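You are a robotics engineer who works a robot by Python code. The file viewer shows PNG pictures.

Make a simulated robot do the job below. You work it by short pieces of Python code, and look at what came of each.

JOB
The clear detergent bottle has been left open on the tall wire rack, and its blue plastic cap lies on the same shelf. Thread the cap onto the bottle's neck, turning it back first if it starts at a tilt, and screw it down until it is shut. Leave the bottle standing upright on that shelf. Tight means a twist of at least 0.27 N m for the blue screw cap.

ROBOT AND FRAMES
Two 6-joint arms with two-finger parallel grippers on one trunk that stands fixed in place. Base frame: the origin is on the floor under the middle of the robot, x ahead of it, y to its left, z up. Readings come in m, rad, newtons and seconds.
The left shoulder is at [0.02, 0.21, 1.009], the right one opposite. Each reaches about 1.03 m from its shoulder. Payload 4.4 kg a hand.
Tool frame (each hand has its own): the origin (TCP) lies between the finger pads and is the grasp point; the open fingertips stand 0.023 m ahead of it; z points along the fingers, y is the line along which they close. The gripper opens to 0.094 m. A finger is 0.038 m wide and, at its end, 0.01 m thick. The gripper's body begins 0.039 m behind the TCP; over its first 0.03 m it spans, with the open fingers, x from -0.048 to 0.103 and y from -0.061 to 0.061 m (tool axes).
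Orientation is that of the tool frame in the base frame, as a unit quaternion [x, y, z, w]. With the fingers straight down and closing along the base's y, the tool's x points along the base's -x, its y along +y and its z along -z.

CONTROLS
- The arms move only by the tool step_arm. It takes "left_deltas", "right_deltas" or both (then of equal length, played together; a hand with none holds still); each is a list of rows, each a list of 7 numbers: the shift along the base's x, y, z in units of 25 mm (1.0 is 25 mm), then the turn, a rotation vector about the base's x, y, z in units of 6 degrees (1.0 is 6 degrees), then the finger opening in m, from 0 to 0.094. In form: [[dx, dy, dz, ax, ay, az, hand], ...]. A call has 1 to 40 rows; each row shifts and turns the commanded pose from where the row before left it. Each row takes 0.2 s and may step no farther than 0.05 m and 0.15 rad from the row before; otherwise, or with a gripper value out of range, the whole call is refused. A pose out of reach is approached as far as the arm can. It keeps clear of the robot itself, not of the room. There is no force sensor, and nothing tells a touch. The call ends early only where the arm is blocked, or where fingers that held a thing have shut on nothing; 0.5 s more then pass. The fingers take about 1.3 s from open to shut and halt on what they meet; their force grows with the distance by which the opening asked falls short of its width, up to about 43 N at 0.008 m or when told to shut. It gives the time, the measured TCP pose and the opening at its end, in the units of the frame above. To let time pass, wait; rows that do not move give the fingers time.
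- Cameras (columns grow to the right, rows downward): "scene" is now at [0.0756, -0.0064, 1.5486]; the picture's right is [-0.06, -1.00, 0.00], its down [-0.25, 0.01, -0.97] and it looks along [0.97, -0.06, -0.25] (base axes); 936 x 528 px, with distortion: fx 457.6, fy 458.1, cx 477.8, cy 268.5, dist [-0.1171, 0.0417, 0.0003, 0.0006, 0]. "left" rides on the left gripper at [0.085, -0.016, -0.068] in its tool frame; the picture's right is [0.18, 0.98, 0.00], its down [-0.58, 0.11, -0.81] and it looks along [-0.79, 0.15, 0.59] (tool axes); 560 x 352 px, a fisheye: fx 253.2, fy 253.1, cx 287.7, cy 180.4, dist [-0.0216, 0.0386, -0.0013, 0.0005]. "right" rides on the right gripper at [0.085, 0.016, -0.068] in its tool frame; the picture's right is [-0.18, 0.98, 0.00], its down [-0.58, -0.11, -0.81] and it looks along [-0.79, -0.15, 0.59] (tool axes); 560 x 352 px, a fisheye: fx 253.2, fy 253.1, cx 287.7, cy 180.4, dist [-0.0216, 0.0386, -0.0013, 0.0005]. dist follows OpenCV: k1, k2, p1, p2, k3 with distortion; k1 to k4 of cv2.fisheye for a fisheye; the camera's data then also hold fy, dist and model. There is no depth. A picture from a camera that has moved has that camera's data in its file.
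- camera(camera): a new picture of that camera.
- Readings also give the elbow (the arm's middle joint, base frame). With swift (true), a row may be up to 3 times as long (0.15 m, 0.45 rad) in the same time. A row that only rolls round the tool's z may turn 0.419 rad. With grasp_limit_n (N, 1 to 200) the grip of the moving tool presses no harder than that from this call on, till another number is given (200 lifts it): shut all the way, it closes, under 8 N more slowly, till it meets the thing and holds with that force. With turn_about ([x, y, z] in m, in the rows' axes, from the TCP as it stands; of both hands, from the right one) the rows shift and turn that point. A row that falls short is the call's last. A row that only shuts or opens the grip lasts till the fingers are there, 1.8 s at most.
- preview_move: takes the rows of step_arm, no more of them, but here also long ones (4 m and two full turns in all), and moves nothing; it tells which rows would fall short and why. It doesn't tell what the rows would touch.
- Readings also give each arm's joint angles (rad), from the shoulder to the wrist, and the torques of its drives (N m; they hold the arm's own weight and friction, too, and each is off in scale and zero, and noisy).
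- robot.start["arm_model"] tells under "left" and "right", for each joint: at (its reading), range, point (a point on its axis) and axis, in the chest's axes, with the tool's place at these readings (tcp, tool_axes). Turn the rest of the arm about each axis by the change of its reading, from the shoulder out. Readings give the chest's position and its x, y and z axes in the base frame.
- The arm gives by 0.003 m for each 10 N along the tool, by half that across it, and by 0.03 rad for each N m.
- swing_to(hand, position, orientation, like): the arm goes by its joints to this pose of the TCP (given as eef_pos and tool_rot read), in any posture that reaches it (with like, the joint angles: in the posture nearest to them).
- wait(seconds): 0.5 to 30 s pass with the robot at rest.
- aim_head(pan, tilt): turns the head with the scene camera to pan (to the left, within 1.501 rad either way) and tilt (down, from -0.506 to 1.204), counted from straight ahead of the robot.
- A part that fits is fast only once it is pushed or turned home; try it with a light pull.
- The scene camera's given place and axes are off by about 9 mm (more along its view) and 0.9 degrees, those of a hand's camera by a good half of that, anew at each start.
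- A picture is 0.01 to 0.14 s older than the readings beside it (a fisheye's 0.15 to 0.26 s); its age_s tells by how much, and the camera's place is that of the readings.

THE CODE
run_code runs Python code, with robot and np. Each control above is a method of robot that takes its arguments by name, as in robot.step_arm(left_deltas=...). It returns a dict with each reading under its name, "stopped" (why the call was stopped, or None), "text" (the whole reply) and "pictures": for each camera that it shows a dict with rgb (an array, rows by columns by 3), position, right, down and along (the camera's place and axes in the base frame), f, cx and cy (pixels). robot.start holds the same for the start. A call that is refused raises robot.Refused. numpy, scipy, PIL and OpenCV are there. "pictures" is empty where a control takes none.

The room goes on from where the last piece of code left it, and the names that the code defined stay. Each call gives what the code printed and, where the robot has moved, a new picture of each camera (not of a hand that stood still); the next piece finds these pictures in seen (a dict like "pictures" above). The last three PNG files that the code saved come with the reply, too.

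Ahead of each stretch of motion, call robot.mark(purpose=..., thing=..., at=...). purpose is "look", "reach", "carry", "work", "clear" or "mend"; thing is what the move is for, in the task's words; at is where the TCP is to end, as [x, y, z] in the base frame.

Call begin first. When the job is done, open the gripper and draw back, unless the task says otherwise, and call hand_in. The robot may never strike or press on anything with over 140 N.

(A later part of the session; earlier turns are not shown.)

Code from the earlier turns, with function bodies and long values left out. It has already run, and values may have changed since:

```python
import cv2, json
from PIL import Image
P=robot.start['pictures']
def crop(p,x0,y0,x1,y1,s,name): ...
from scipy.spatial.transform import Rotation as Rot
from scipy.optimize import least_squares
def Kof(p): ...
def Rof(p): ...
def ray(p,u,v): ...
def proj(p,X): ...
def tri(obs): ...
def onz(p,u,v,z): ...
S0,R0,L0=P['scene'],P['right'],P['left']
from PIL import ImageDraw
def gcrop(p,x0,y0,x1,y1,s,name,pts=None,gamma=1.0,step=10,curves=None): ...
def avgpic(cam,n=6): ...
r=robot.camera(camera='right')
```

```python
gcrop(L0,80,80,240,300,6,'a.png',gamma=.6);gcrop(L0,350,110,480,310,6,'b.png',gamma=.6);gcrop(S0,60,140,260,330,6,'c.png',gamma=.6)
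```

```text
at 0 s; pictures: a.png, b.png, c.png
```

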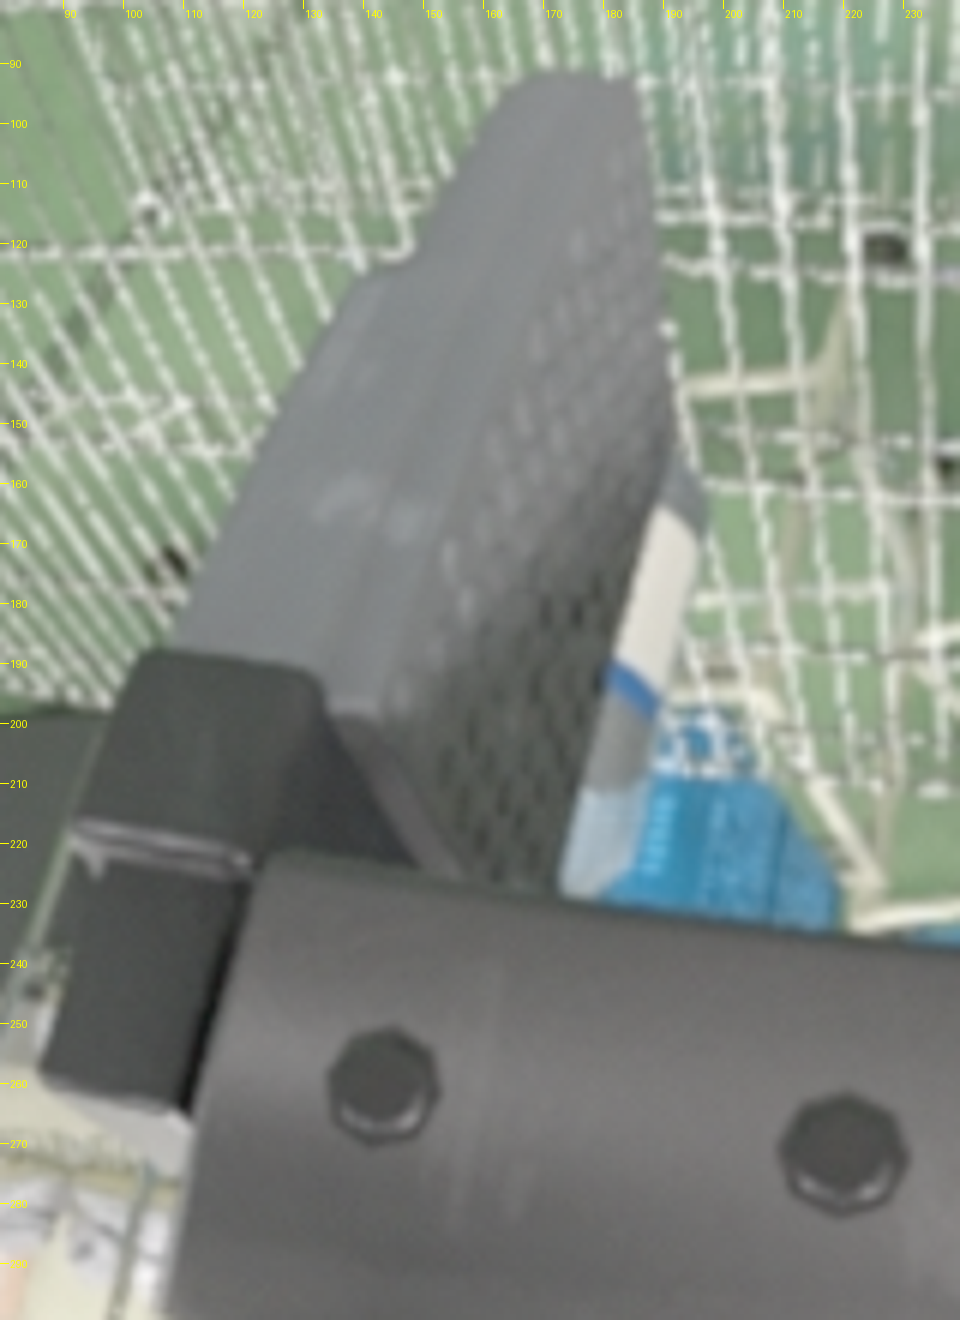

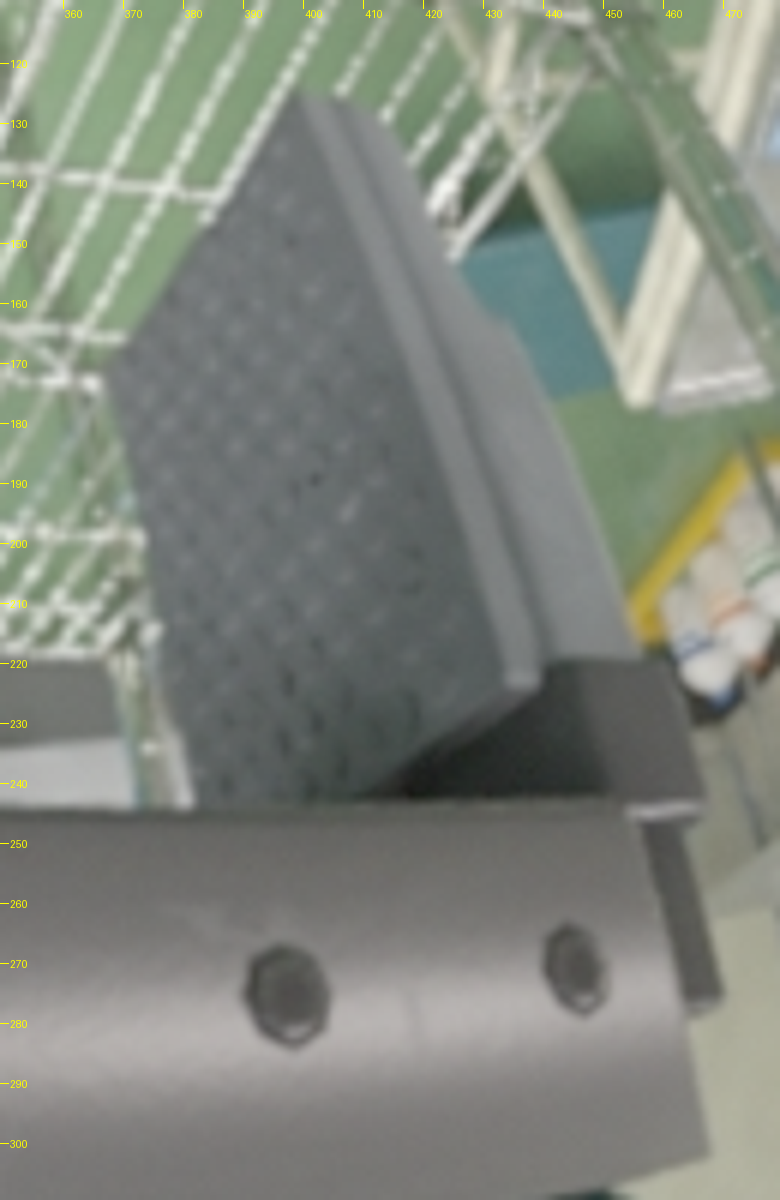

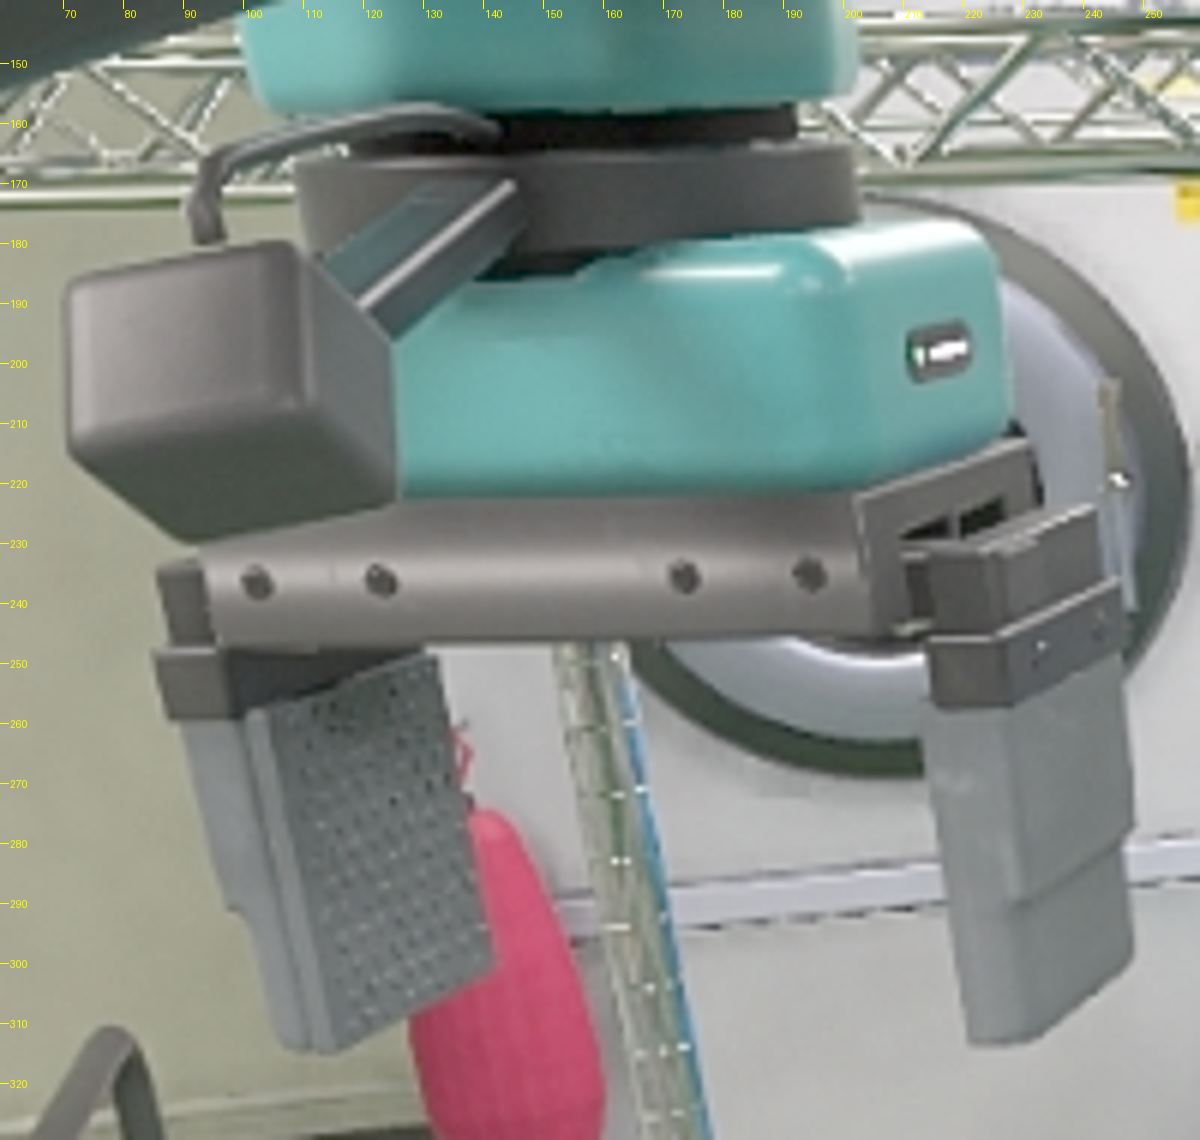

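```python
def cp(x0,y0,s): return lambda X,Y:(x0+X/s-.5,y0+Y/s-.5)
def pose(r,h): return np.array(r[h+'_eef_pos'],float),Rot.from_quat(r[h+'_tool_rot']).as_matrix()
st=robot.start
# nominal mounts
def orth(M):
    U,_,V=np.linalg.svd(M);return U@V
for h in('left','right'):
    t,R=pose(st,h);p=P[h];print(h,R.T@(p['position']-t),(R.T@Rof(p)).T)
def corr(p,c):
    q=dict(p);R=orth(Rof(p));q['position']=p['position']+R@c[:3];R2=R@Rot.from_rotvec(c[3:]).as_matrix()
    q['right'],q['down'],q['along']=R2.T;return q
A=cp(100,110,6);B=cp(350,80,6);F=cp(0,0,3)
tobs=[]
for n,sg,uv in [('tn',-1,A(473,106)),('tf',-1,A(657,390)),('pb',-1,A(264,718)),('so',-1,A(202,1014)),('si',-1,A(509,1042)),('rf',-1,A(143,842)),('rr',-1,F(333,936)),
  ('tn',1,B(266,88)),('tf',1,B(218,445)),('pb',1,B(556,728)),('si',1,B(117,1184)),('so',1,B(571,1104)),('rf',1,B(672,868)),('rr',1,F(1449,905))]: tobs.append(('right','right',n,sg,uv))
A=cp(80,80,6);B=cp(350,110,6)
for n,sg,uv in [('tn',-1,A(632,74)),('tf',-1,A(678,430)),('pb',-1,A(380,714)),('so',-1,A(383,1086)),('si',-1,A(843,1154)),('rf',-1,A(268,843)),('rr',-1,F(321,897)),
  ('tn',1,B(295,92)),('tf',1,B(103,372)),('pb',1,B(508,688)),('si',1,B(287,996)),('so',1,B(575,968)),('rf',1,B(625,802)),('rr',1,B(711,1154))]: tobs.append(('left','left',n,sg,uv))
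A=cp(515,140,6);B=cp(60,140,6)
for n,sg,uv in [('so',1,A(330,619)),('si',1,A(474,619)),('si',-1,A(814,619)),('so',-1,A(949,617)),('tn',-1,A(915,1128)),('pb',-1,A(965,755)),('tn',1,A(222,1147)),('rf',1,A(272,688)),('rf',-1,A(1003,686))]: tobs.append(('scene','right',n,sg,uv))
for n,sg,uv in [('so',1,B(257,582)),('si',1,B(381,581)),('si',-1,B(684,577)),('so',-1,B(809,574)),('tn',1,B(335,1055)),('tf',1,B(497,972)),('pb',1,B(268,708)),('tn',-1,B(970,1047))]: tobs.append(('scene','left',n,sg,uv))
def tp(g,n,sg):
    w,w2,zb,xs,zs,yi,yo,xr,yr,zf,zr=g
    return np.array({'tn':[w,sg*.047,.023],'tf':[-w,sg*.047,.023],'pb':[w2,sg*.047,zb],'si':[xs,sg*yi,zs],'so':[xs,sg*yo,zs],'rf':[xr,sg*yr,zf],'rr':[xr,sg*yr,zr]}[n])
g0=np.array([.019,.019,-.027,.027,-.05,.022,.04,.026,.048,-.039,-.06])
cams=['scene','right','left']
wobs=[]
def res(x,verbose=False):
    C={c:x[6*i:6*i+6] for i,c in enumerate(cams)};g=x[18:29];out=[]
    Q={c:corr(P[c],C[c]) for c in cams}
    for c,h,n,sg,uv in tobs:
        t,R=pose(st,h);e=proj(Q[c],t+R@tp(g,n,sg))[0]-uv;out+=list(e/(.5 if n[0]=='s' else 1))
        if verbose:print(c,h,n,sg,e.round(1))
    for name,o in wobs:
        X,e=tri([(Q[c],*uv) for c,uv in o]); 
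        for c,uv in o: out+=list((proj(Q[c],X)[0]-uv)/.8)
        if verbose:print(name,X,e)
    for c in cams:
        k=1 if c=='scene' else .55
        out+=list(C[c][:3]/(.007*k))+list(C[c][3:]/(.012*k))
    out+=list((g-g0)/.01)
    return np.array(out)
sol=least_squares(res,np.r_[np.zeros(18),g0],x_scale=.01);res(sol.x,True);print(sol.x[:18].reshape(3,6),sol.x[18:])
gcrop(S0,260,220,700,528,4,'a.png',step=20);gcrop(R0,200,110,400,260,8,'b.png');gcrop(L0,170,100,390,250,7,'c.png')
```

```text
left [ 0.0856 -0.0165 -0.0688] [[ 0.1827  0.9831 -0.0004]
 [-0.58    0.1075 -0.8075]
 [-0.7938  0.1479  0.5899]]
right [ 0.0843  0.0149 -0.0679] [[-0.1853  0.9827 -0.0001]
 [-0.581  -0.1096 -0.8065]
 [-0.7925 -0.1493  0.5913]]
right right tn -1 [ 0.5 -0.4]
right right tf -1 [1.  0.3]
right right pb -1 [-0.3 -0.1]
right right so -1 [0.1 0.2]
right right si -1 [-0.   0.1]
right right rf -1 [ 0.3 -0.2]
right right rr -1 [-0.7 -0.8]
right right tn 1 [-0.3 -0.2]
right right tf 1 [-0.3 -0.5]
right right pb 1 [-0.5  0.4]
right right si 1 [-0.  0.]
right right so 1 [0.2 0.1]
right right rf 1 [-0.6 -0.3]
right right rr 1 [ 0.3 -0. ]
left left tn -1 [2.  0.3]
left left tf -1 [ 1.  -0.1]
left left pb -1 [-0.2  0.2]
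left left so -1 [-0.2 -0.1]
left left si -1 [-0.  -0.1]
left left rf -1 [1.1 1.3]
left left rr -1 [-1.2  0.3]
left left tn 1 [-0.8 -0.3]
left left tf 1 [0.  0.1]
left left pb 1 [ 0.  -0.5]
left left si 1 [ 0.  -0.2]
left left so 1 [-0.1  0.1]
left left rf 1 [0.1 0. ]
left left rr 1 [ 0.1 -0.1]
scene right so 1 [0.3 0.1]
scene right si 1 [0.1 0. ]
scene right si -1 [-0.  -0.2]
scene right so -1 [-0.   0.1]
scene right tn -1 [ 0.6 -0.3]
scene right pb -1 [-0.1 -0.1]
scene right tn 1 [ 0.9 -0.2]
scene right rf 1 [-0.7  0.5]
scene right rf -1 [-1.3  0. ]
scene left so 1 [0.2 0.2]
scene left si 1 [0.1 0.1]
scene left si -1 [-0.1 -0.1]
scene left so -1 [-0.1  0.1]
scene left tn 1 [ 0.4 -1. ]
scene left tf 1 [-0.4 -0.5]
scene left pb 1 [-0.2  0.2]
scene left tn -1 [-2.  -0.3]
[[ 0.005   0.0048  0.0104 -0.005   0.0035 -0.0044]
 [ 0.0002 -0.0035  0.0094  0.0014  0.0053  0.0041]
 [-0.0019 -0.0028  0.0095 -0.0051  0.0078 -0.0002]] [ 0.0183  0.0186 -0.028   0.0255 -0.0473  0.0216  0.0392  0.0252  0.0466 -0.0385 -0.0576]
at 0 s; pictures: a.png, b.png, c.png
```

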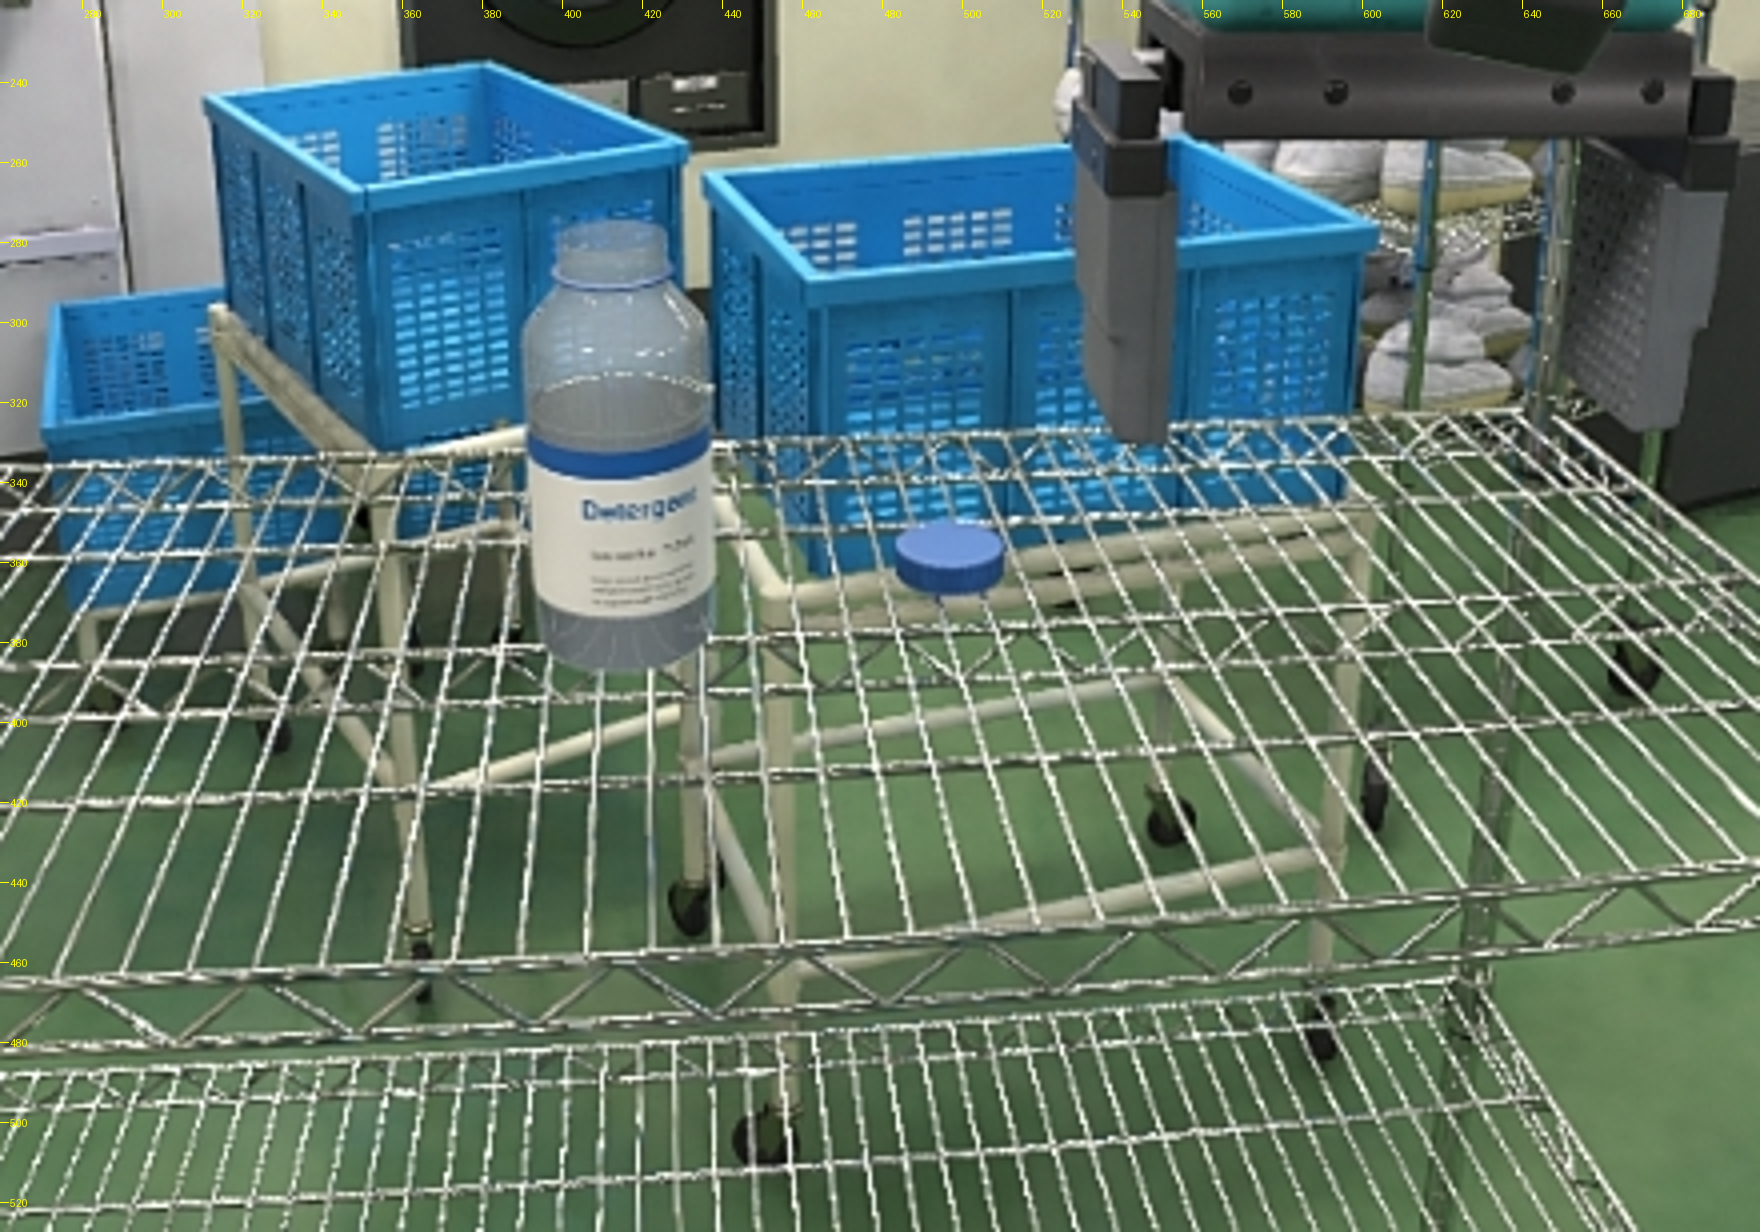

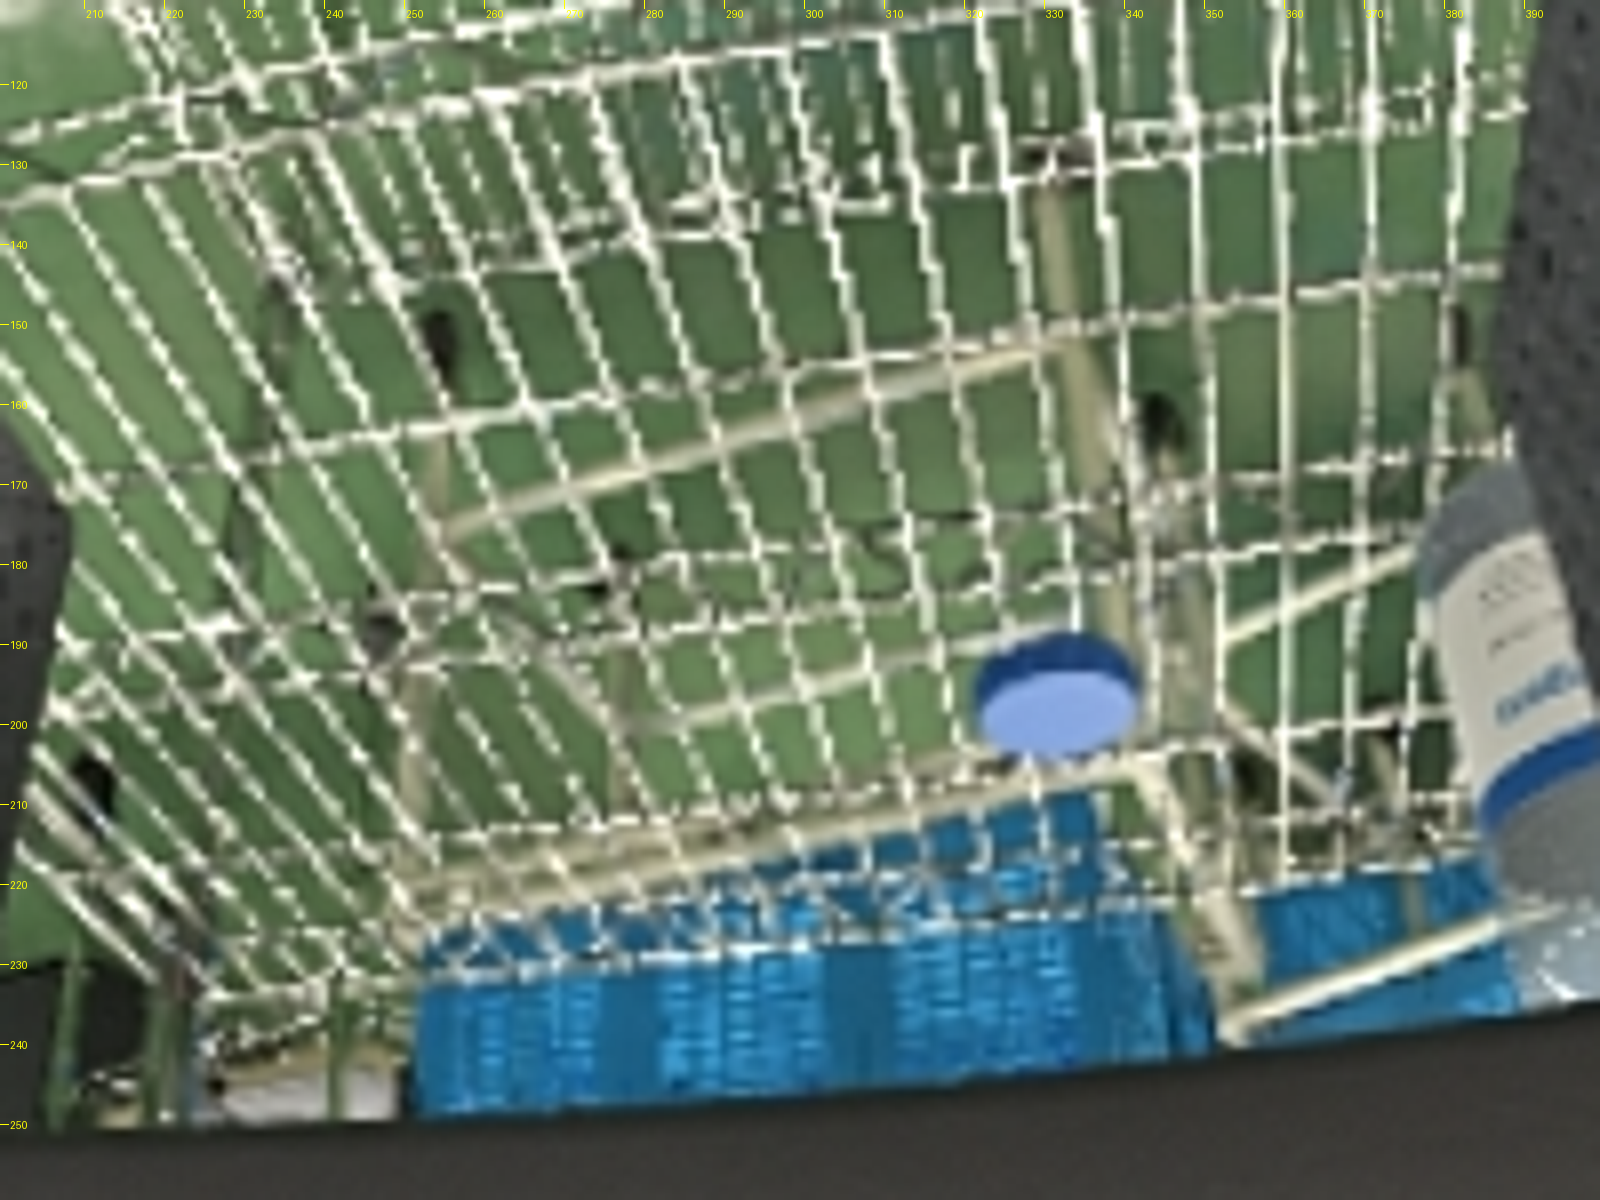

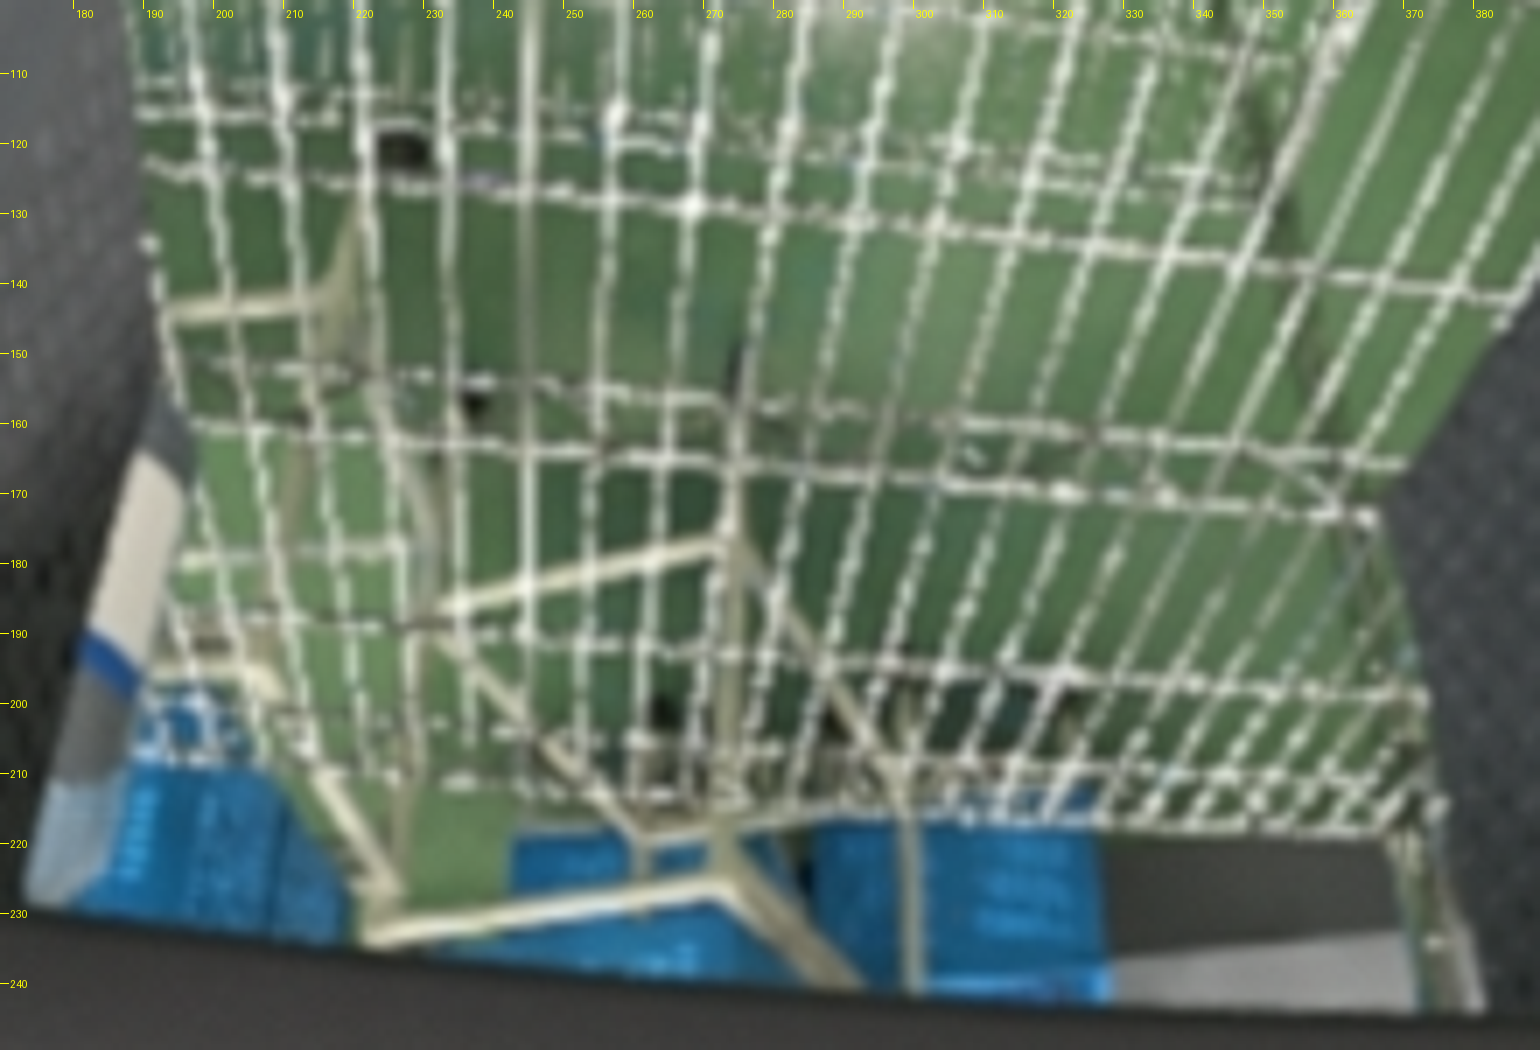

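```python
A=cp(260,220,4);B=cp(200,110,8);C_=cp(170,100,7)
wobs=[('Bflt',[('scene',A(775,598)),('right',B(1140,765)),('left',C_(260,670))]),
('Bfrl',[('scene',A(1328,850)),('right',B(438,533))]),
('Brrl',[('scene',A(1165,677)),('right',B(620,728))]),
('Aflt',[('scene',A(383,470)),('left',C_(725,882))]),
('Afll',[('scene',A(405,793)),('left',C_(735,540))]),
('Arll',[('scene',A(245,587)),('left',C_(900,775))]),
('Afrt',[('right',B(1232,1035)),('left',C_(372,938))]),
('cB',[('scene',A(767,1140)),('left',C_(403,150))]),
('cA',[('scene',A(692,908)),('right',B(1157,418)),('left',C_(470,402))]),
('cap',[('scene',A(950,545)),('right',B(1057,714))]),
('FR',[('scene',cp(700,380,8)(612,368)),('right',cp(110,110,10)(318,418))]),
]
def tp(g,n,sg):
    w,w2,zb,xs,zs,yi,yo,xr,yr,zf,zr,yp,zt=g
    return np.array({'tn':[w,sg*yp,zt],'tf':[-w,sg*yp,zt],'pb':[w2,sg*yp,zb],'si':[xs,sg*yi,zs],'so':[xs,sg*yo,zs],'rf':[xr,sg*yr,zf],'rr':[xr,sg*yr,zr]}[n])
g0=np.array([.019,.019,-.027,.027,-.05,.022,.04,.026,.048,-.039,-.06,.047,.023]);gs=np.full(13,.01);gs[-1]=.0007;gs[9]=.0007;gs[-2]=.003
def res(x,verbose=False):
    C={c:x[6*i:6*i+6] for i,c in enumerate(cams)};g=x[18:31];out=[]
    Q={c:corr(P[c],C[c]) for c in cams}
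    for c,h,n,sg,uv in tobs:
        t,R=pose(st,h);e=proj(Q[c],t+R@tp(g,n,sg))[0]-uv;out+=list(e/(.5 if n[0]=='s' and c!='scene' else 1))
    for name,o in wobs:
        X,e=tri([(Q[c],*uv) for c,uv in o]); 
        for c,uv in o: out+=list((proj(Q[c],X)[0]-uv)/.6)
        if verbose:print(name,X,e)
    for c in cams:
        k=1 if c=='scene' else .55
        out+=list(C[c][:3]/(np.array([.006,.006,.012])*k))+list(C[c][3:]/(.012*k))
    out+=list((g-g0)/gs)
    return np.array(out)
sol=least_squares(res,np.r_[np.zeros(18),g0],x_scale=.01);res(sol.x,True);print(sol.cost,sol.x[:18].reshape(3,6),sol.x[18:])
CC={c:sol.x[6*i:6*i+6] for i,c in enumerate(cams)}
Q={c:corr(P[c],CC[c]) for c in cams}
def rect(p,z,xr=(.55,1.15),yr=(-.55,.7),s=.001):
    xs=np.arange(xr[1],xr[0],-s);ys=np.arange(yr[1],yr[0],-s);X,Y=np.meshgrid(xs,ys,indexing='ij')
    uv=proj(p,np.c_[X.ravel(),Y.ravel(),np.full(X.size,z)]).reshape(*X.shape,2).astype(np.float32)
    return cv2.remap(p['rgb'],uv[...,0],uv[...,1],cv2.INTER_LINEAR)
def hp(a,s=3):
    a=a.min(2).astype(np.float32);return a-cv2.GaussianBlur(a,(0,0),s)
for z in np.arange(1.11,1.17,.004):
    a=[hp(rect(Q[c],z,xr=(.62,1.),yr=(-.4,.5),s=.002)) for c in cams]
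    print(round(z,3),[round(float(np.corrcoef(a[i].ravel(),a[j].ravel())[0,1]),3) for i,j in((0,1),(0,2),(1,2))])
```

```text
Bflt [ 1.7164 -0.0275  0.7   ] [array([ 0.4, -1.3]), array([-0. , -0.6]), array([ 0.3, -0.2])]
Bfrl [ 1.9538 -0.698   0.2032] [array([-0.3, -0.1]), array([-0.2, -0. ])]
Brrl [ 2.3141 -0.5755  0.2406] [array([0.5, 0.3]), array([0.3, 0.1])]
Aflt [2.1116 0.4346 0.6683] [array([ 0.1, -0.3]), array([ 0.1, -0.2])]
Afll [2.0131 0.4205 0.2867] [array([-0.1,  0.1]), array([-0.1,  0.1])]
Arll [2.2671 0.6654 0.4329] [array([-0.4,  0.5]), array([-0.2,  0.3])]
Afrt [2.1766 0.0596 0.7493] [array([-0. , -0.3]), array([-0. ,  0.3])]
cB [ 1.7361 -0.0072  0.0019] [array([-0.1,  0.2]), array([-0.1,  0.1])]
cA [2.157  0.0852 0.0024] [array([0.2, 0.6]), array([0.3, 0.4]), array([-0.1, -0.1])]
cap [ 0.9343 -0.1083  1.1297] [array([-0., -0.]), array([-0., -0.])]
FR [ 0.6659 -0.5387  1.1155] [array([-0.6,  0.3]), array([-0.4,  0.2])]
21.645014673898636 [[ 0.0035  0.0008  0.0086 -0.0149  0.0069 -0.0033]
 [-0.0002 -0.0032  0.0078  0.0021  0.0078  0.0027]
 [-0.0015 -0.0028  0.0079 -0.0085  0.0042  0.0001]] [ 0.0186  0.0185 -0.0285  0.0264 -0.0483  0.0216  0.0394  0.0259  0.047  -0.0393 -0.0587  0.0479  0.023 ]
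1.11 [0.302, 0.005, -0.107]
1.114 [0.44, 0.199, 0.088]
1.118 [0.378, 0.347, 0.338]
1.122 [0.164, 0.272, 0.073]
1.126 [-0.04, 0.026, -0.14]
1.13 [-0.134, -0.139, -0.139]
1.134 [-0.142, -0.17, -0.169]
1.138 [-0.128, -0.141, 0.023]
1.142 [-0.118, -0.113, 0.322]
1.146 [-0.122, -0.1, 0.031]
1.15 [-0.116, -0.069, -0.164]
1.154 [-0.071, 0.037, -0.191]
1.158 [0.006, 0.18, -0.108]
1.162 [0.053, 0.183, 0.273]
1.166 [0.016, 0.053, 0.121]
at 0 s; pictures: none, as the robot has not moved
```

```python
zs=1.119
im=np.stack([np.clip(hp(rect(Q[c],1.118),6)*3+40,0,255) for c in cams],2).astype(np.uint8);Image.fromarray(im).save('a.png')
S1=corr(avgpic('scene',8),CC['scene'])
def circ(c,r,n=72,R=np.eye(3)):
    a=np.linspace(0,2*np.pi,n+1);return np.array(c)+np.c_[r*np.cos(a),r*np.sin(a),0*a]@R.T
A=cp(360,255,6)
fb=onz(S1,*A(338,797),zs);print('front bottom',fb)
# silhouette tangents at blue band
def tang(p,uv):
    d=ray(p,*uv);n=np.array([-d[1],d[0]]);n/=np.linalg.norm(n);return n,n@p['position'][:2],d
rows=[];b=[]
for p,uv,sg in[(S1,A(190,455),1),(S1,A(468,445),-1),(Q['right'],cp(200,110,8)(1478,812),-1),(Q['left'],cp(160,140,10)(305,575),1)]:
    n,c,d=tang(p,uv);rows.append([*n,sg]);b.append(c)
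s_,*_=np.linalg.lstsq(np.array(rows),np.array(b),rcond=None);print(s_,np.array(rows)@s_-b)
bx,by,br=s_
def zat(p,uv,xy):
    d=ray(p,*uv);t=(np.array(xy)-p['position'][:2])@d[:2]/(d[:2]@d[:2]);return p['position']+t*d
for nm,uv in[('topL',A(236,147)),('topR',A(399,143)),('ringL',A(229,200)),('ringR',A(410,197)),('shL',A(185,290)),('shR',A(461,280)),('liq',A(190,400)),('band',A(190,435)),('lab',A(205,675))]:print(nm,zat(S1,uv,(bx,by)))
for uv in[A(742,608),A(907,605),A(825,571),A(825,642)]:print(onz(S1,*uv,zs+.016))
print(onz(S1,*A(825,682),zs))
gcrop(S1,380,265,520,395,8,'b.png',curves=[proj(S1,circ([bx,by,zs],br))])
```

```text
front bottom [0.8333 0.0515 1.119 ]
[0.8619 0.052  0.042 ] [-0.0001 -0.0001  0.0001  0.0001]
topL [0.8592 0.076  1.3183]
topR [0.8631 0.0286 1.3178]
ringL [0.8588 0.0787 1.3023]
ringR [0.8631 0.0257 1.3011]
shL [0.8565 0.0926 1.2753]
shR [0.863  0.0111 1.2749]
liq [0.8564 0.0928 1.2405]
band [0.8563 0.0934 1.2293]
lab [0.8564 0.0929 1.1493]
[ 0.9246 -0.0791  1.135 ]
[ 0.9236 -0.135   1.135 ]
[ 0.9519 -0.1101  1.135 ]
[ 0.8978 -0.1044  1.135 ]
[ 0.9005 -0.1049  1.119 ]
at 0 s; pictures: a.png, b.png
```

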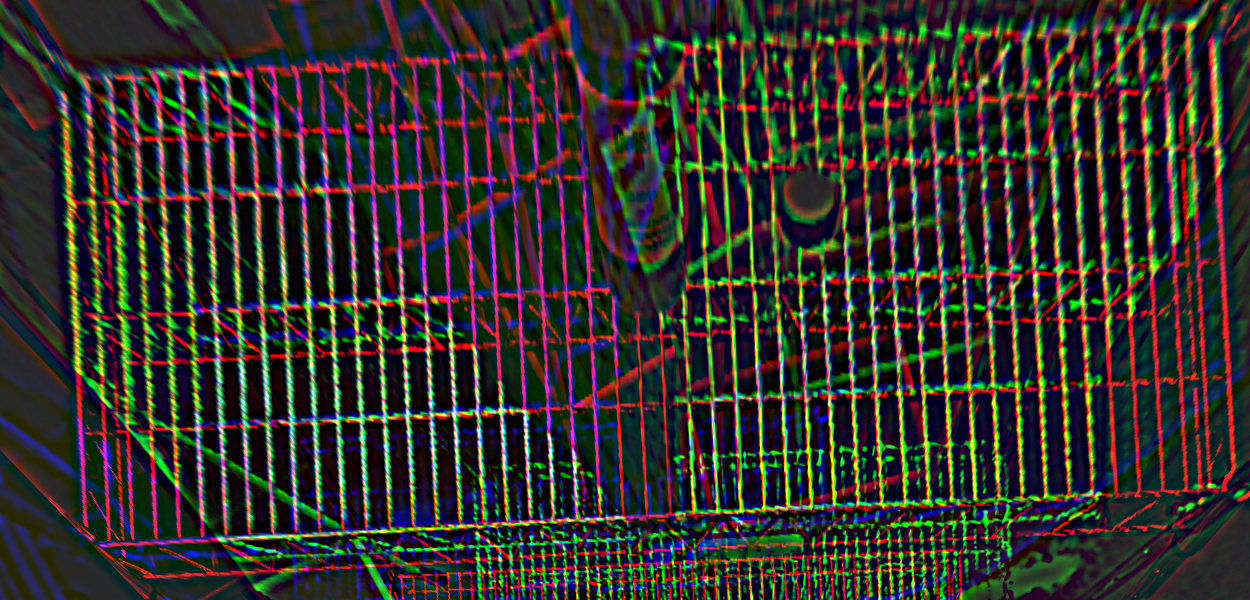

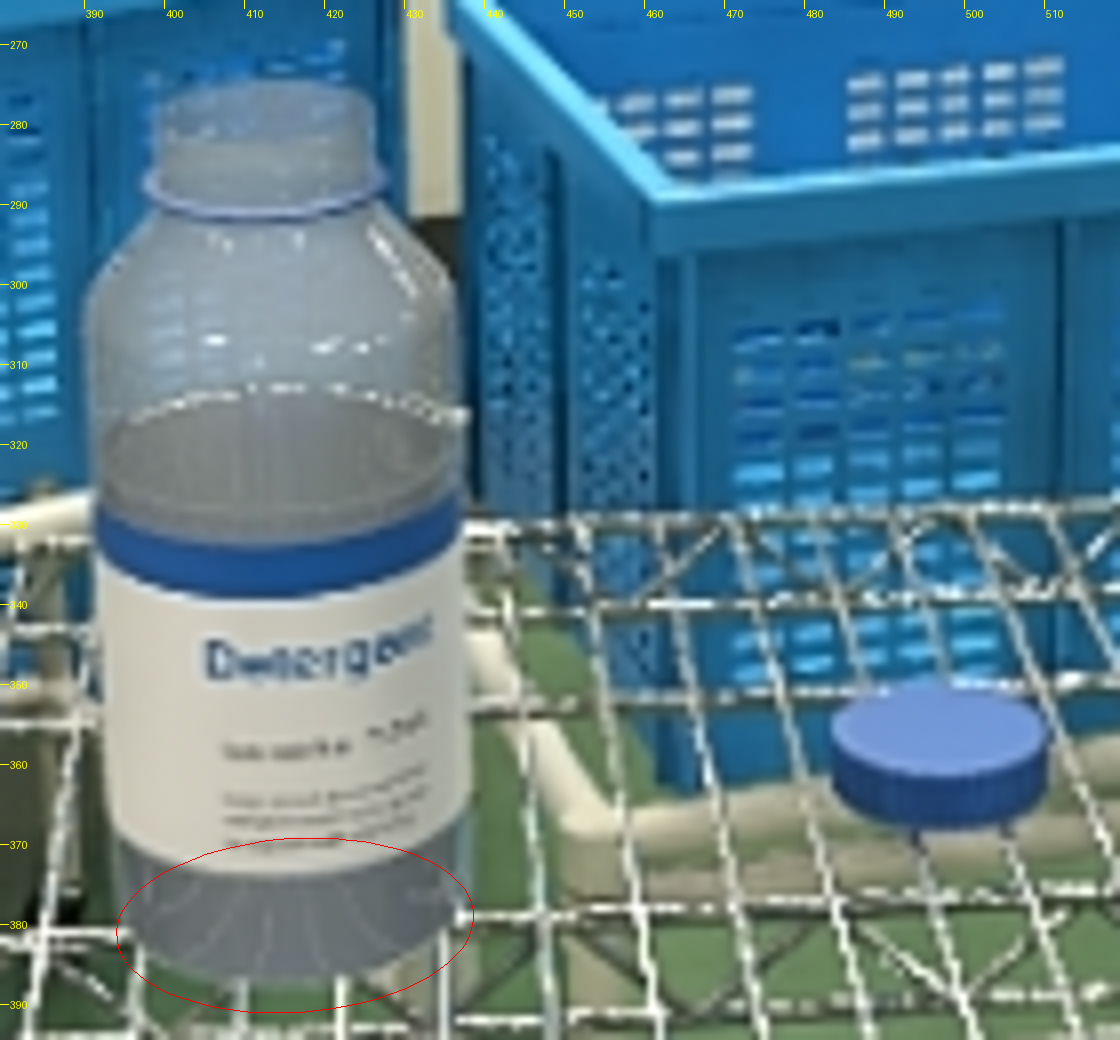

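```python
def onx(p,u,v,x):
    d=ray(p,u,v);return p['position']+d*(x-p['position'][0])/d[0]
print('upper shelf',onx(S1,420,168,.63),onx(S1,420,140,.63))
AM=robot.start['arm_model'];CH=np.array([0,0,1.009])
def fk(h,q,full=False):
    m=AM[h];R=np.eye(3);t=np.zeros(3);pts=[];ax=[]
    for i in range(7):
        p=np.array(m['point'][i]);a=np.array(m['axis'][i]);pts.append(R@p+t+CH);ax.append(R@a)
        if np.linalg.norm(a)<.5: continue
        Ri=Rot.from_rotvec(a/np.linalg.norm(a)*(q[i]-m['at'][i])).as_matrix()
        t=t+R@(p-Ri@p);R=R@Ri
    T=R@np.array(m['tcp'])+t+CH;Rt=R@orth(np.array(m['tool_axes']).T)
    return (T,Rt,np.array(pts),np.array(ax)) if full else (T,Rt)
def jac(h,q):
    T,R,p,a=fk(h,q,True);return np.vstack([np.cross(a,T-p).T,a.T])
def ik(h,T,R,q0):
    q=np.array(q0,float)
    for i in range(100):
        t,r=fk(h,q);e=np.r_[T-t,Rot.from_matrix(R@r.T).as_rotvec()]
        if np.linalg.norm(e)<1e-6:break
        J=jac(h,q);dq=J.T@np.linalg.solve(J@J.T+1e-6*np.eye(6),e);q+=dq*min(1,.2/np.abs(dq).max())
    return q,np.linalg.norm(e)
D=np.radians
def ori(psi,theta,roll=0):
    # tool z at azimuth psi, theta below the horizontal; roll 0: camera below
    R0_=np.diag([-1.,1,-1])
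    return Rot.from_euler('z',D(psi)).as_matrix()@Rot.from_euler('y',-D(90-theta)).as_matrix()@R0_@Rot.from_euler('z',D(roll)).as_matrix()
def trace(h,poses,q0,every=1):
    q=q0
    for i,(T,R) in enumerate(poses):
        qn,e=ik(h,T,R,q);dq=np.abs(qn-q).max();q=qn;_,_,p,_=fk(h,q,True);rg=np.array(AM[h]['range'])
        bad=[j for j in range(7) if q[j]<rg[j,0]-1e-6 or q[j]>rg[j,1]+1e-6]
        if i%every==0 or i==len(poses)-1 or bad: print(i,T.round(3),q.round(2),'dq%.2f'%dq,'elb',p[3].round(2),'wr',p[5].round(3),'ERR' if e>1e-4 else '',bad or '')
    return q
from scipy.interpolate import PchipInterpolator
def path(keys,n,ts=None,ease=True):
    keys=np.array(keys,float);ts=np.linspace(0,1,len(keys)) if ts is None else ts
    f=PchipInterpolator(ts,keys);s=np.arange(1,n+1)/n
    if ease:s=.5*s+.5*(3*s**2-2*s**3)
    return [(k[:3],ori(*k[3:6])) for k in f(s)]
qL0=np.array(st['left_joint angles']);qR0=np.array(st['right_joint angles'])
pR=path([[.4267,-.1378,1.43,0,90,0],[.54,-.13,1.29,-5,66,-110],[.85,-.107,1.225,-8,44,-180]],20)
qR=trace('right',pR,qR0,2)
qR=trace('right',path([[.85,-.107,1.225,-8,44,-180],[.924,-.107,1.151,-8,44,-180]],3),qR)
pL=path([[.4755,.2355,1.4295,0,90,0],[.58,.2,1.31,-30,35,0],[.865-.1*np.cos(D(30)),.052+.1*np.sin(D(30)),1.25,-30,0,0]],20)
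qL=trace('left',pL,qL0,2)
qL=trace('left',path([[.865-.1*np.cos(D(30)),.052+.1*np.sin(D(30)),1.25,-30,0,0],[.857,.057,1.25,-30,0,0]],3),qL)
```

```text
upper shelf [0.63   0.021  1.5202] [0.63   0.0203 1.5522]
0 [ 0.428 -0.138  1.42 ] [-0.73  0.15  0.    1.39 -0.28  1.81  0.56] dq0.12 elb [ 0.1  -0.3   1.46] wr [ 0.424 -0.138  1.597]  
2 [ 0.436 -0.137  1.394] [-0.72  0.13  0.    1.5  -0.33  1.68  0.25] dq0.17 elb [ 0.09 -0.31  1.46] wr [ 0.42  -0.137  1.57 ]  
4 [ 0.453 -0.136  1.363] [-0.7   0.11  0.    1.61 -0.39  1.52 -0.13] dq0.19 elb [ 0.09 -0.31  1.46] wr [ 0.423 -0.135  1.537]  
6 [ 0.482 -0.134  1.331] [-0.66  0.13  0.    1.7  -0.46  1.34 -0.52] dq0.20 elb [ 0.1  -0.31  1.46] wr [ 0.435 -0.131  1.501]  
8 [ 0.519 -0.131  1.302] [-0.62  0.16  0.    1.76 -0.56  1.18 -0.89] dq0.18 elb [ 0.12 -0.3   1.46] wr [ 0.456 -0.126  1.467]  
10 [ 0.564 -0.128  1.279] [-0.57  0.22  0.    1.78 -0.67  1.03 -1.2 ] dq0.15 elb [ 0.14 -0.29  1.46] wr [ 0.484 -0.121  1.437]  
12 [ 0.625 -0.124  1.259] [-0.51  0.32  0.    1.73 -0.79  0.9  -1.48] dq0.13 elb [ 0.18 -0.27  1.44] wr [ 0.53  -0.113  1.409]  
14 [ 0.696 -0.119  1.244] [-0.45  0.45  0.    1.61 -0.9   0.82 -1.72] dq0.12 elb [ 0.23 -0.25  1.42] wr [ 0.589 -0.105  1.385]  
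16 [ 0.767 -0.113  1.233] [-0.41  0.58  0.    1.43 -0.95  0.77 -1.94] dq0.11 elb [ 0.29 -0.23  1.39] wr [ 0.65  -0.098  1.365]  
18 [ 0.827 -0.109  1.227] [-0.38  0.72  0.    1.23 -0.96  0.77 -2.14] dq0.10 elb [ 0.33 -0.2   1.36] wr [ 0.703 -0.092  1.352]  
19 [ 0.85  -0.107  1.225] [-0.37  0.78  0.    1.13 -0.95  0.77 -2.23] dq0.10 elb [ 0.35 -0.19  1.34] wr [ 0.724 -0.089  1.348]  
0 [ 0.872 -0.107  1.203] [-0.35  0.84  0.    1.06 -0.94  0.76 -2.26] dq0.07 elb [ 0.37 -0.18  1.32] wr [ 0.746 -0.089  1.326]  
1 [ 0.902 -0.107  1.173] [-0.33  0.94  0.    0.93 -0.91  0.76 -2.31] dq0.13 elb [ 0.4  -0.17  1.28] wr [ 0.776 -0.089  1.296]  
2 [ 0.924 -0.107  1.151] [-0.31  1.02  0.    0.8  -0.87  0.78 -2.37] dq0.13 elb [ 0.42 -0.16  1.25] wr [ 0.798 -0.089  1.274]  
0 [0.479 0.235 1.421] [-0.52  0.16  0.    1.29 -0.34  1.79  0.4 ] dq0.09 elb [0.12 0.31 1.46] wr [0.468 0.236 1.598]  
2 [0.49  0.233 1.399] [-0.51  0.1   0.    1.44 -0.38  1.54  0.31] dq0.13 elb [0.1  0.33 1.46] wr [0.45  0.239 1.571]  
4 [0.508 0.227 1.373] [-0.48  0.04  0.    1.6  -0.39  1.23  0.18] dq0.16 elb [0.07 0.34 1.46] wr [0.437 0.249 1.533]  
6 [0.533 0.218 1.346] [-0.42  0.02  0.    1.73 -0.34  0.9   0.03] dq0.17 elb [0.06 0.35 1.45] wr [0.435 0.263 1.486]  
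8 [0.563 0.206 1.321] [-0.36  0.03  0.    1.8  -0.21  0.58 -0.15] dq0.15 elb [0.07 0.35 1.45] wr [0.446 0.272 1.436]  
10 [0.598 0.193 1.3  ] [-0.32  0.09  0.    1.83 -0.04  0.31 -0.34] dq0.13 elb [0.1  0.34 1.45] wr [0.465 0.269 1.388]  
12 [0.64  0.173 1.282] [-0.27  0.19  0.    1.73  0.52  0.18 -0.91] dq0.37 elb [0.14 0.33 1.45] wr [0.496 0.256 1.343]  
14 [0.685 0.151 1.268] [-0.17  0.3   0.    1.6   1.35  0.24 -1.76] dq0.39 elb [0.2  0.33 1.43] wr [0.535 0.237 1.305]  
16 [0.728 0.128 1.258] [-0.12  0.41  0.    1.52  1.8   0.34 -2.23] dq0.18 elb [0.24 0.32 1.4 ] wr [0.576 0.216 1.276]  
18 [0.764 0.109 1.252] [-0.11  0.51  0.    1.44  1.99  0.4  -2.4 ] dq0.07 elb [0.28 0.31 1.38] wr [0.611 0.198 1.256]  
19 [0.778 0.102 1.25 ] [-0.11  0.54  0.    1.41  2.03  0.42 -2.44] dq0.04 elb [0.3  0.31 1.38] wr [0.625 0.19  1.25 ]  
0 [0.802 0.089 1.25 ] [-0.13  0.6   0.    1.32  1.98  0.39 -2.38] dq0.09 elb [0.31 0.3  1.36] wr [0.648 0.177 1.25 ]  
1 [0.834 0.07  1.25 ] [-0.16  0.68  0.    1.18  1.87  0.34 -2.25] dq0.14 elb [0.34 0.28 1.35] wr [0.68  0.159 1.25 ]  
2 [0.857 0.057 1.25 ] [-0.19  0.74  0.    1.07  1.74  0.31 -2.11] dq0.14 elb [0.36 0.26 1.33] wr [0.704 0.146 1.25 ]
at 0 s; pictures: none, as the robot has not moved
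```

```python
def totool(p,uv,h,mir=False,r=st):
    t,R=pose(r,h);o=R.T@(p['position']-t);d=R.T@ray(p,*uv)
    if mir:o=o*[1,-1,1];d=d*[1,-1,1]
    return o,d
def tri2(L):
    A_=np.zeros((3,3));b=np.zeros(3)
    for o,d in L:
        M=np.eye(3)-np.outer(d,d);A_+=M;b+=M@o
    X=np.linalg.solve(A_,b);return X,[round(float(np.linalg.norm(np.cross(X-o,d))),4) for o,d in L]
A=cp(515,140,6);B=cp(60,140,6)
for a,b in[((612,545),(398,503)),((838,592),(185,545)),((655,435),(305,410)),((905,475),(68,445))]:
    print(tri2([totool(S1,A(*a),'right'),totool(S1,B(*b),'left',True)]))
CMD={h:pose(st,h) for h in('left','right')}
def rows(h,poses,w,start=None):
    T0,R0_=CMD[h] if start is None else start;out=[]
    ws=np.broadcast_to(w,len(poses))
    for (T,R),wi in zip(poses,ws):
        out.append([float(v) for v in np.r_[(T-T0)/.025,Rot.from_matrix(R@R0_.T).as_rotvec()/D(6),wi]]);T0,R0_=T,R
    return out
u45=np.array([np.cos(D(45)),-np.sin(D(45)),0])
pR=path([[.4267,-.1378,1.43,0,90,0],[.56,-.13,1.285,0,64,-100],[.885,-.107,1.21,0,44,-180]],28)
qR=trace('right',pR,qR0,3)
pL=path([[.4755,.2355,1.4295,0,90,0],[.59,.235,1.315,-36,38,0],[*(np.array([.865,.052,1.253])-.1*u45),-45,0,0]],28)
qL=trace('left',pL,qL0,3)
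rl,rr=rows('left',pL,.094),rows('right',pR,.094)
for r_ in(rl,rr):
    a=np.array(r_);print(np.linalg.norm(a[:,:3],axis=1).max()*.025,np.linalg.norm(a[:,3:6],axis=1).max()*D(6))
print(robot.preview_move(left_deltas=rl,right_deltas=rr)['text'])
```

```text
(array([ 0.0934,  0.0311, -0.0696]), [0.0, 0.0])
(array([ 0.1003,  0.0111, -0.0664]), [0.0, 0.0])
(array([ 0.1084,  0.0337, -0.0821]), [0.0002, 0.0002])
(array([ 0.1153,  0.0131, -0.0797]), [0.0002, 0.0002])
0 [ 0.428 -0.138  1.423] [-0.73  0.16  0.    1.37 -0.28  1.82  0.61] dq0.07 elb [ 0.11 -0.29  1.46] wr [ 0.425 -0.138  1.6  ]  
3 [ 0.439 -0.137  1.395] [-0.72  0.13  0.    1.49 -0.33  1.67  0.32] dq0.11 elb [ 0.1  -0.3   1.46] wr [ 0.422 -0.137  1.571]  
6 [ 0.462 -0.136  1.362] [-0.69  0.12  0.    1.61 -0.4   1.49 -0.05] dq0.13 elb [ 0.09 -0.31  1.46] wr [ 0.427 -0.136  1.535]  
9 [ 0.497 -0.134  1.326] [-0.64  0.14  0.    1.7  -0.48  1.28 -0.46] dq0.14 elb [ 0.1  -0.31  1.46] wr [ 0.444 -0.134  1.495]  
12 [ 0.543 -0.131  1.294] [-0.58  0.19  0.    1.75 -0.58  1.09 -0.85] dq0.13 elb [ 0.13 -0.3   1.46] wr [ 0.471 -0.131  1.456]  
15 [ 0.599 -0.127  1.268] [-0.52  0.27  0.    1.75 -0.69  0.92 -1.22] dq0.12 elb [ 0.16 -0.28  1.45] wr [ 0.511 -0.127  1.421]  
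18 [ 0.672 -0.122  1.245] [-0.45  0.39  0.    1.66 -0.79  0.79 -1.56] dq0.11 elb [ 0.21 -0.26  1.43] wr [ 0.57  -0.122  1.39 ]  
21 [ 0.753 -0.117  1.228] [-0.4   0.54  0.    1.48 -0.85  0.71 -1.9 ] dq0.11 elb [ 0.28 -0.24  1.4 ] wr [ 0.639 -0.117  1.364]  
24 [ 0.828 -0.111  1.216] [-0.36  0.71  0.    1.23 -0.83  0.7  -2.23] dq0.11 elb [ 0.33 -0.21  1.36] wr [ 0.706 -0.111  1.345]  
27 [ 0.885 -0.107  1.21 ] [-0.34  0.87  0.    0.94 -0.76  0.74 -2.53] dq0.10 elb [ 0.38 -0.18  1.31] wr [ 0.758 -0.107  1.333]  
0 [0.478 0.235 1.424] [-0.51  0.17  0.    1.27 -0.33  1.83  0.41] dq0.06 elb [0.13 0.31 1.46] wr [0.471 0.236 1.601]  
3 [0.491 0.235 1.402] [-0.5   0.12  0.    1.41 -0.37  1.59  0.29] dq0.09 elb [0.1  0.32 1.46] wr [0.457 0.241 1.576]  
6 [0.512 0.235 1.376] [-0.46  0.06  0.    1.55 -0.36  1.28  0.13] dq0.11 elb [0.08 0.34 1.46] wr [0.447 0.257 1.539]  
9 [0.541 0.235 1.348] [-0.38  0.04  0.    1.65 -0.26  0.96 -0.11] dq0.10 elb [0.08 0.35 1.45] wr [0.45  0.283 1.492]  
12 [0.577 0.235 1.323] [-0.28  0.07  0.    1.67 -0.01  0.71 -0.44] dq0.12 elb [0.09 0.35 1.45] wr [0.469 0.31  1.441]  
15 [0.618 0.23  1.301] [-0.18  0.15  0.    1.62  0.38  0.57 -0.87] dq0.15 elb [0.13 0.35 1.44] wr [0.499 0.325 1.391]  
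18 [0.666 0.208 1.283] [-0.12  0.26  0.    1.53  0.82  0.55 -1.31] dq0.14 elb [0.18 0.34 1.43] wr [0.542 0.318 1.343]  
21 [0.715 0.177 1.268] [-0.08  0.39  0.    1.42  1.16  0.59 -1.64] dq0.10 elb [0.23 0.34 1.41] wr [0.59  0.297 1.303]  
24 [0.76  0.146 1.259] [-0.08  0.51  0.    1.31  1.37  0.63 -1.82] dq0.06 elb [0.28 0.32 1.38] wr [0.635 0.27  1.272]  
27 [0.794 0.123 1.253] [-0.08  0.6   0.    1.22  1.49  0.65 -1.91] dq0.03 elb [0.32 0.31 1.36] wr [0.669 0.248 1.253]  
0.020156247564159974 0.09020890851210643
0.027673140079665523 0.14883617508004815
every row is in reach
at 0 s; pictures: scene
```

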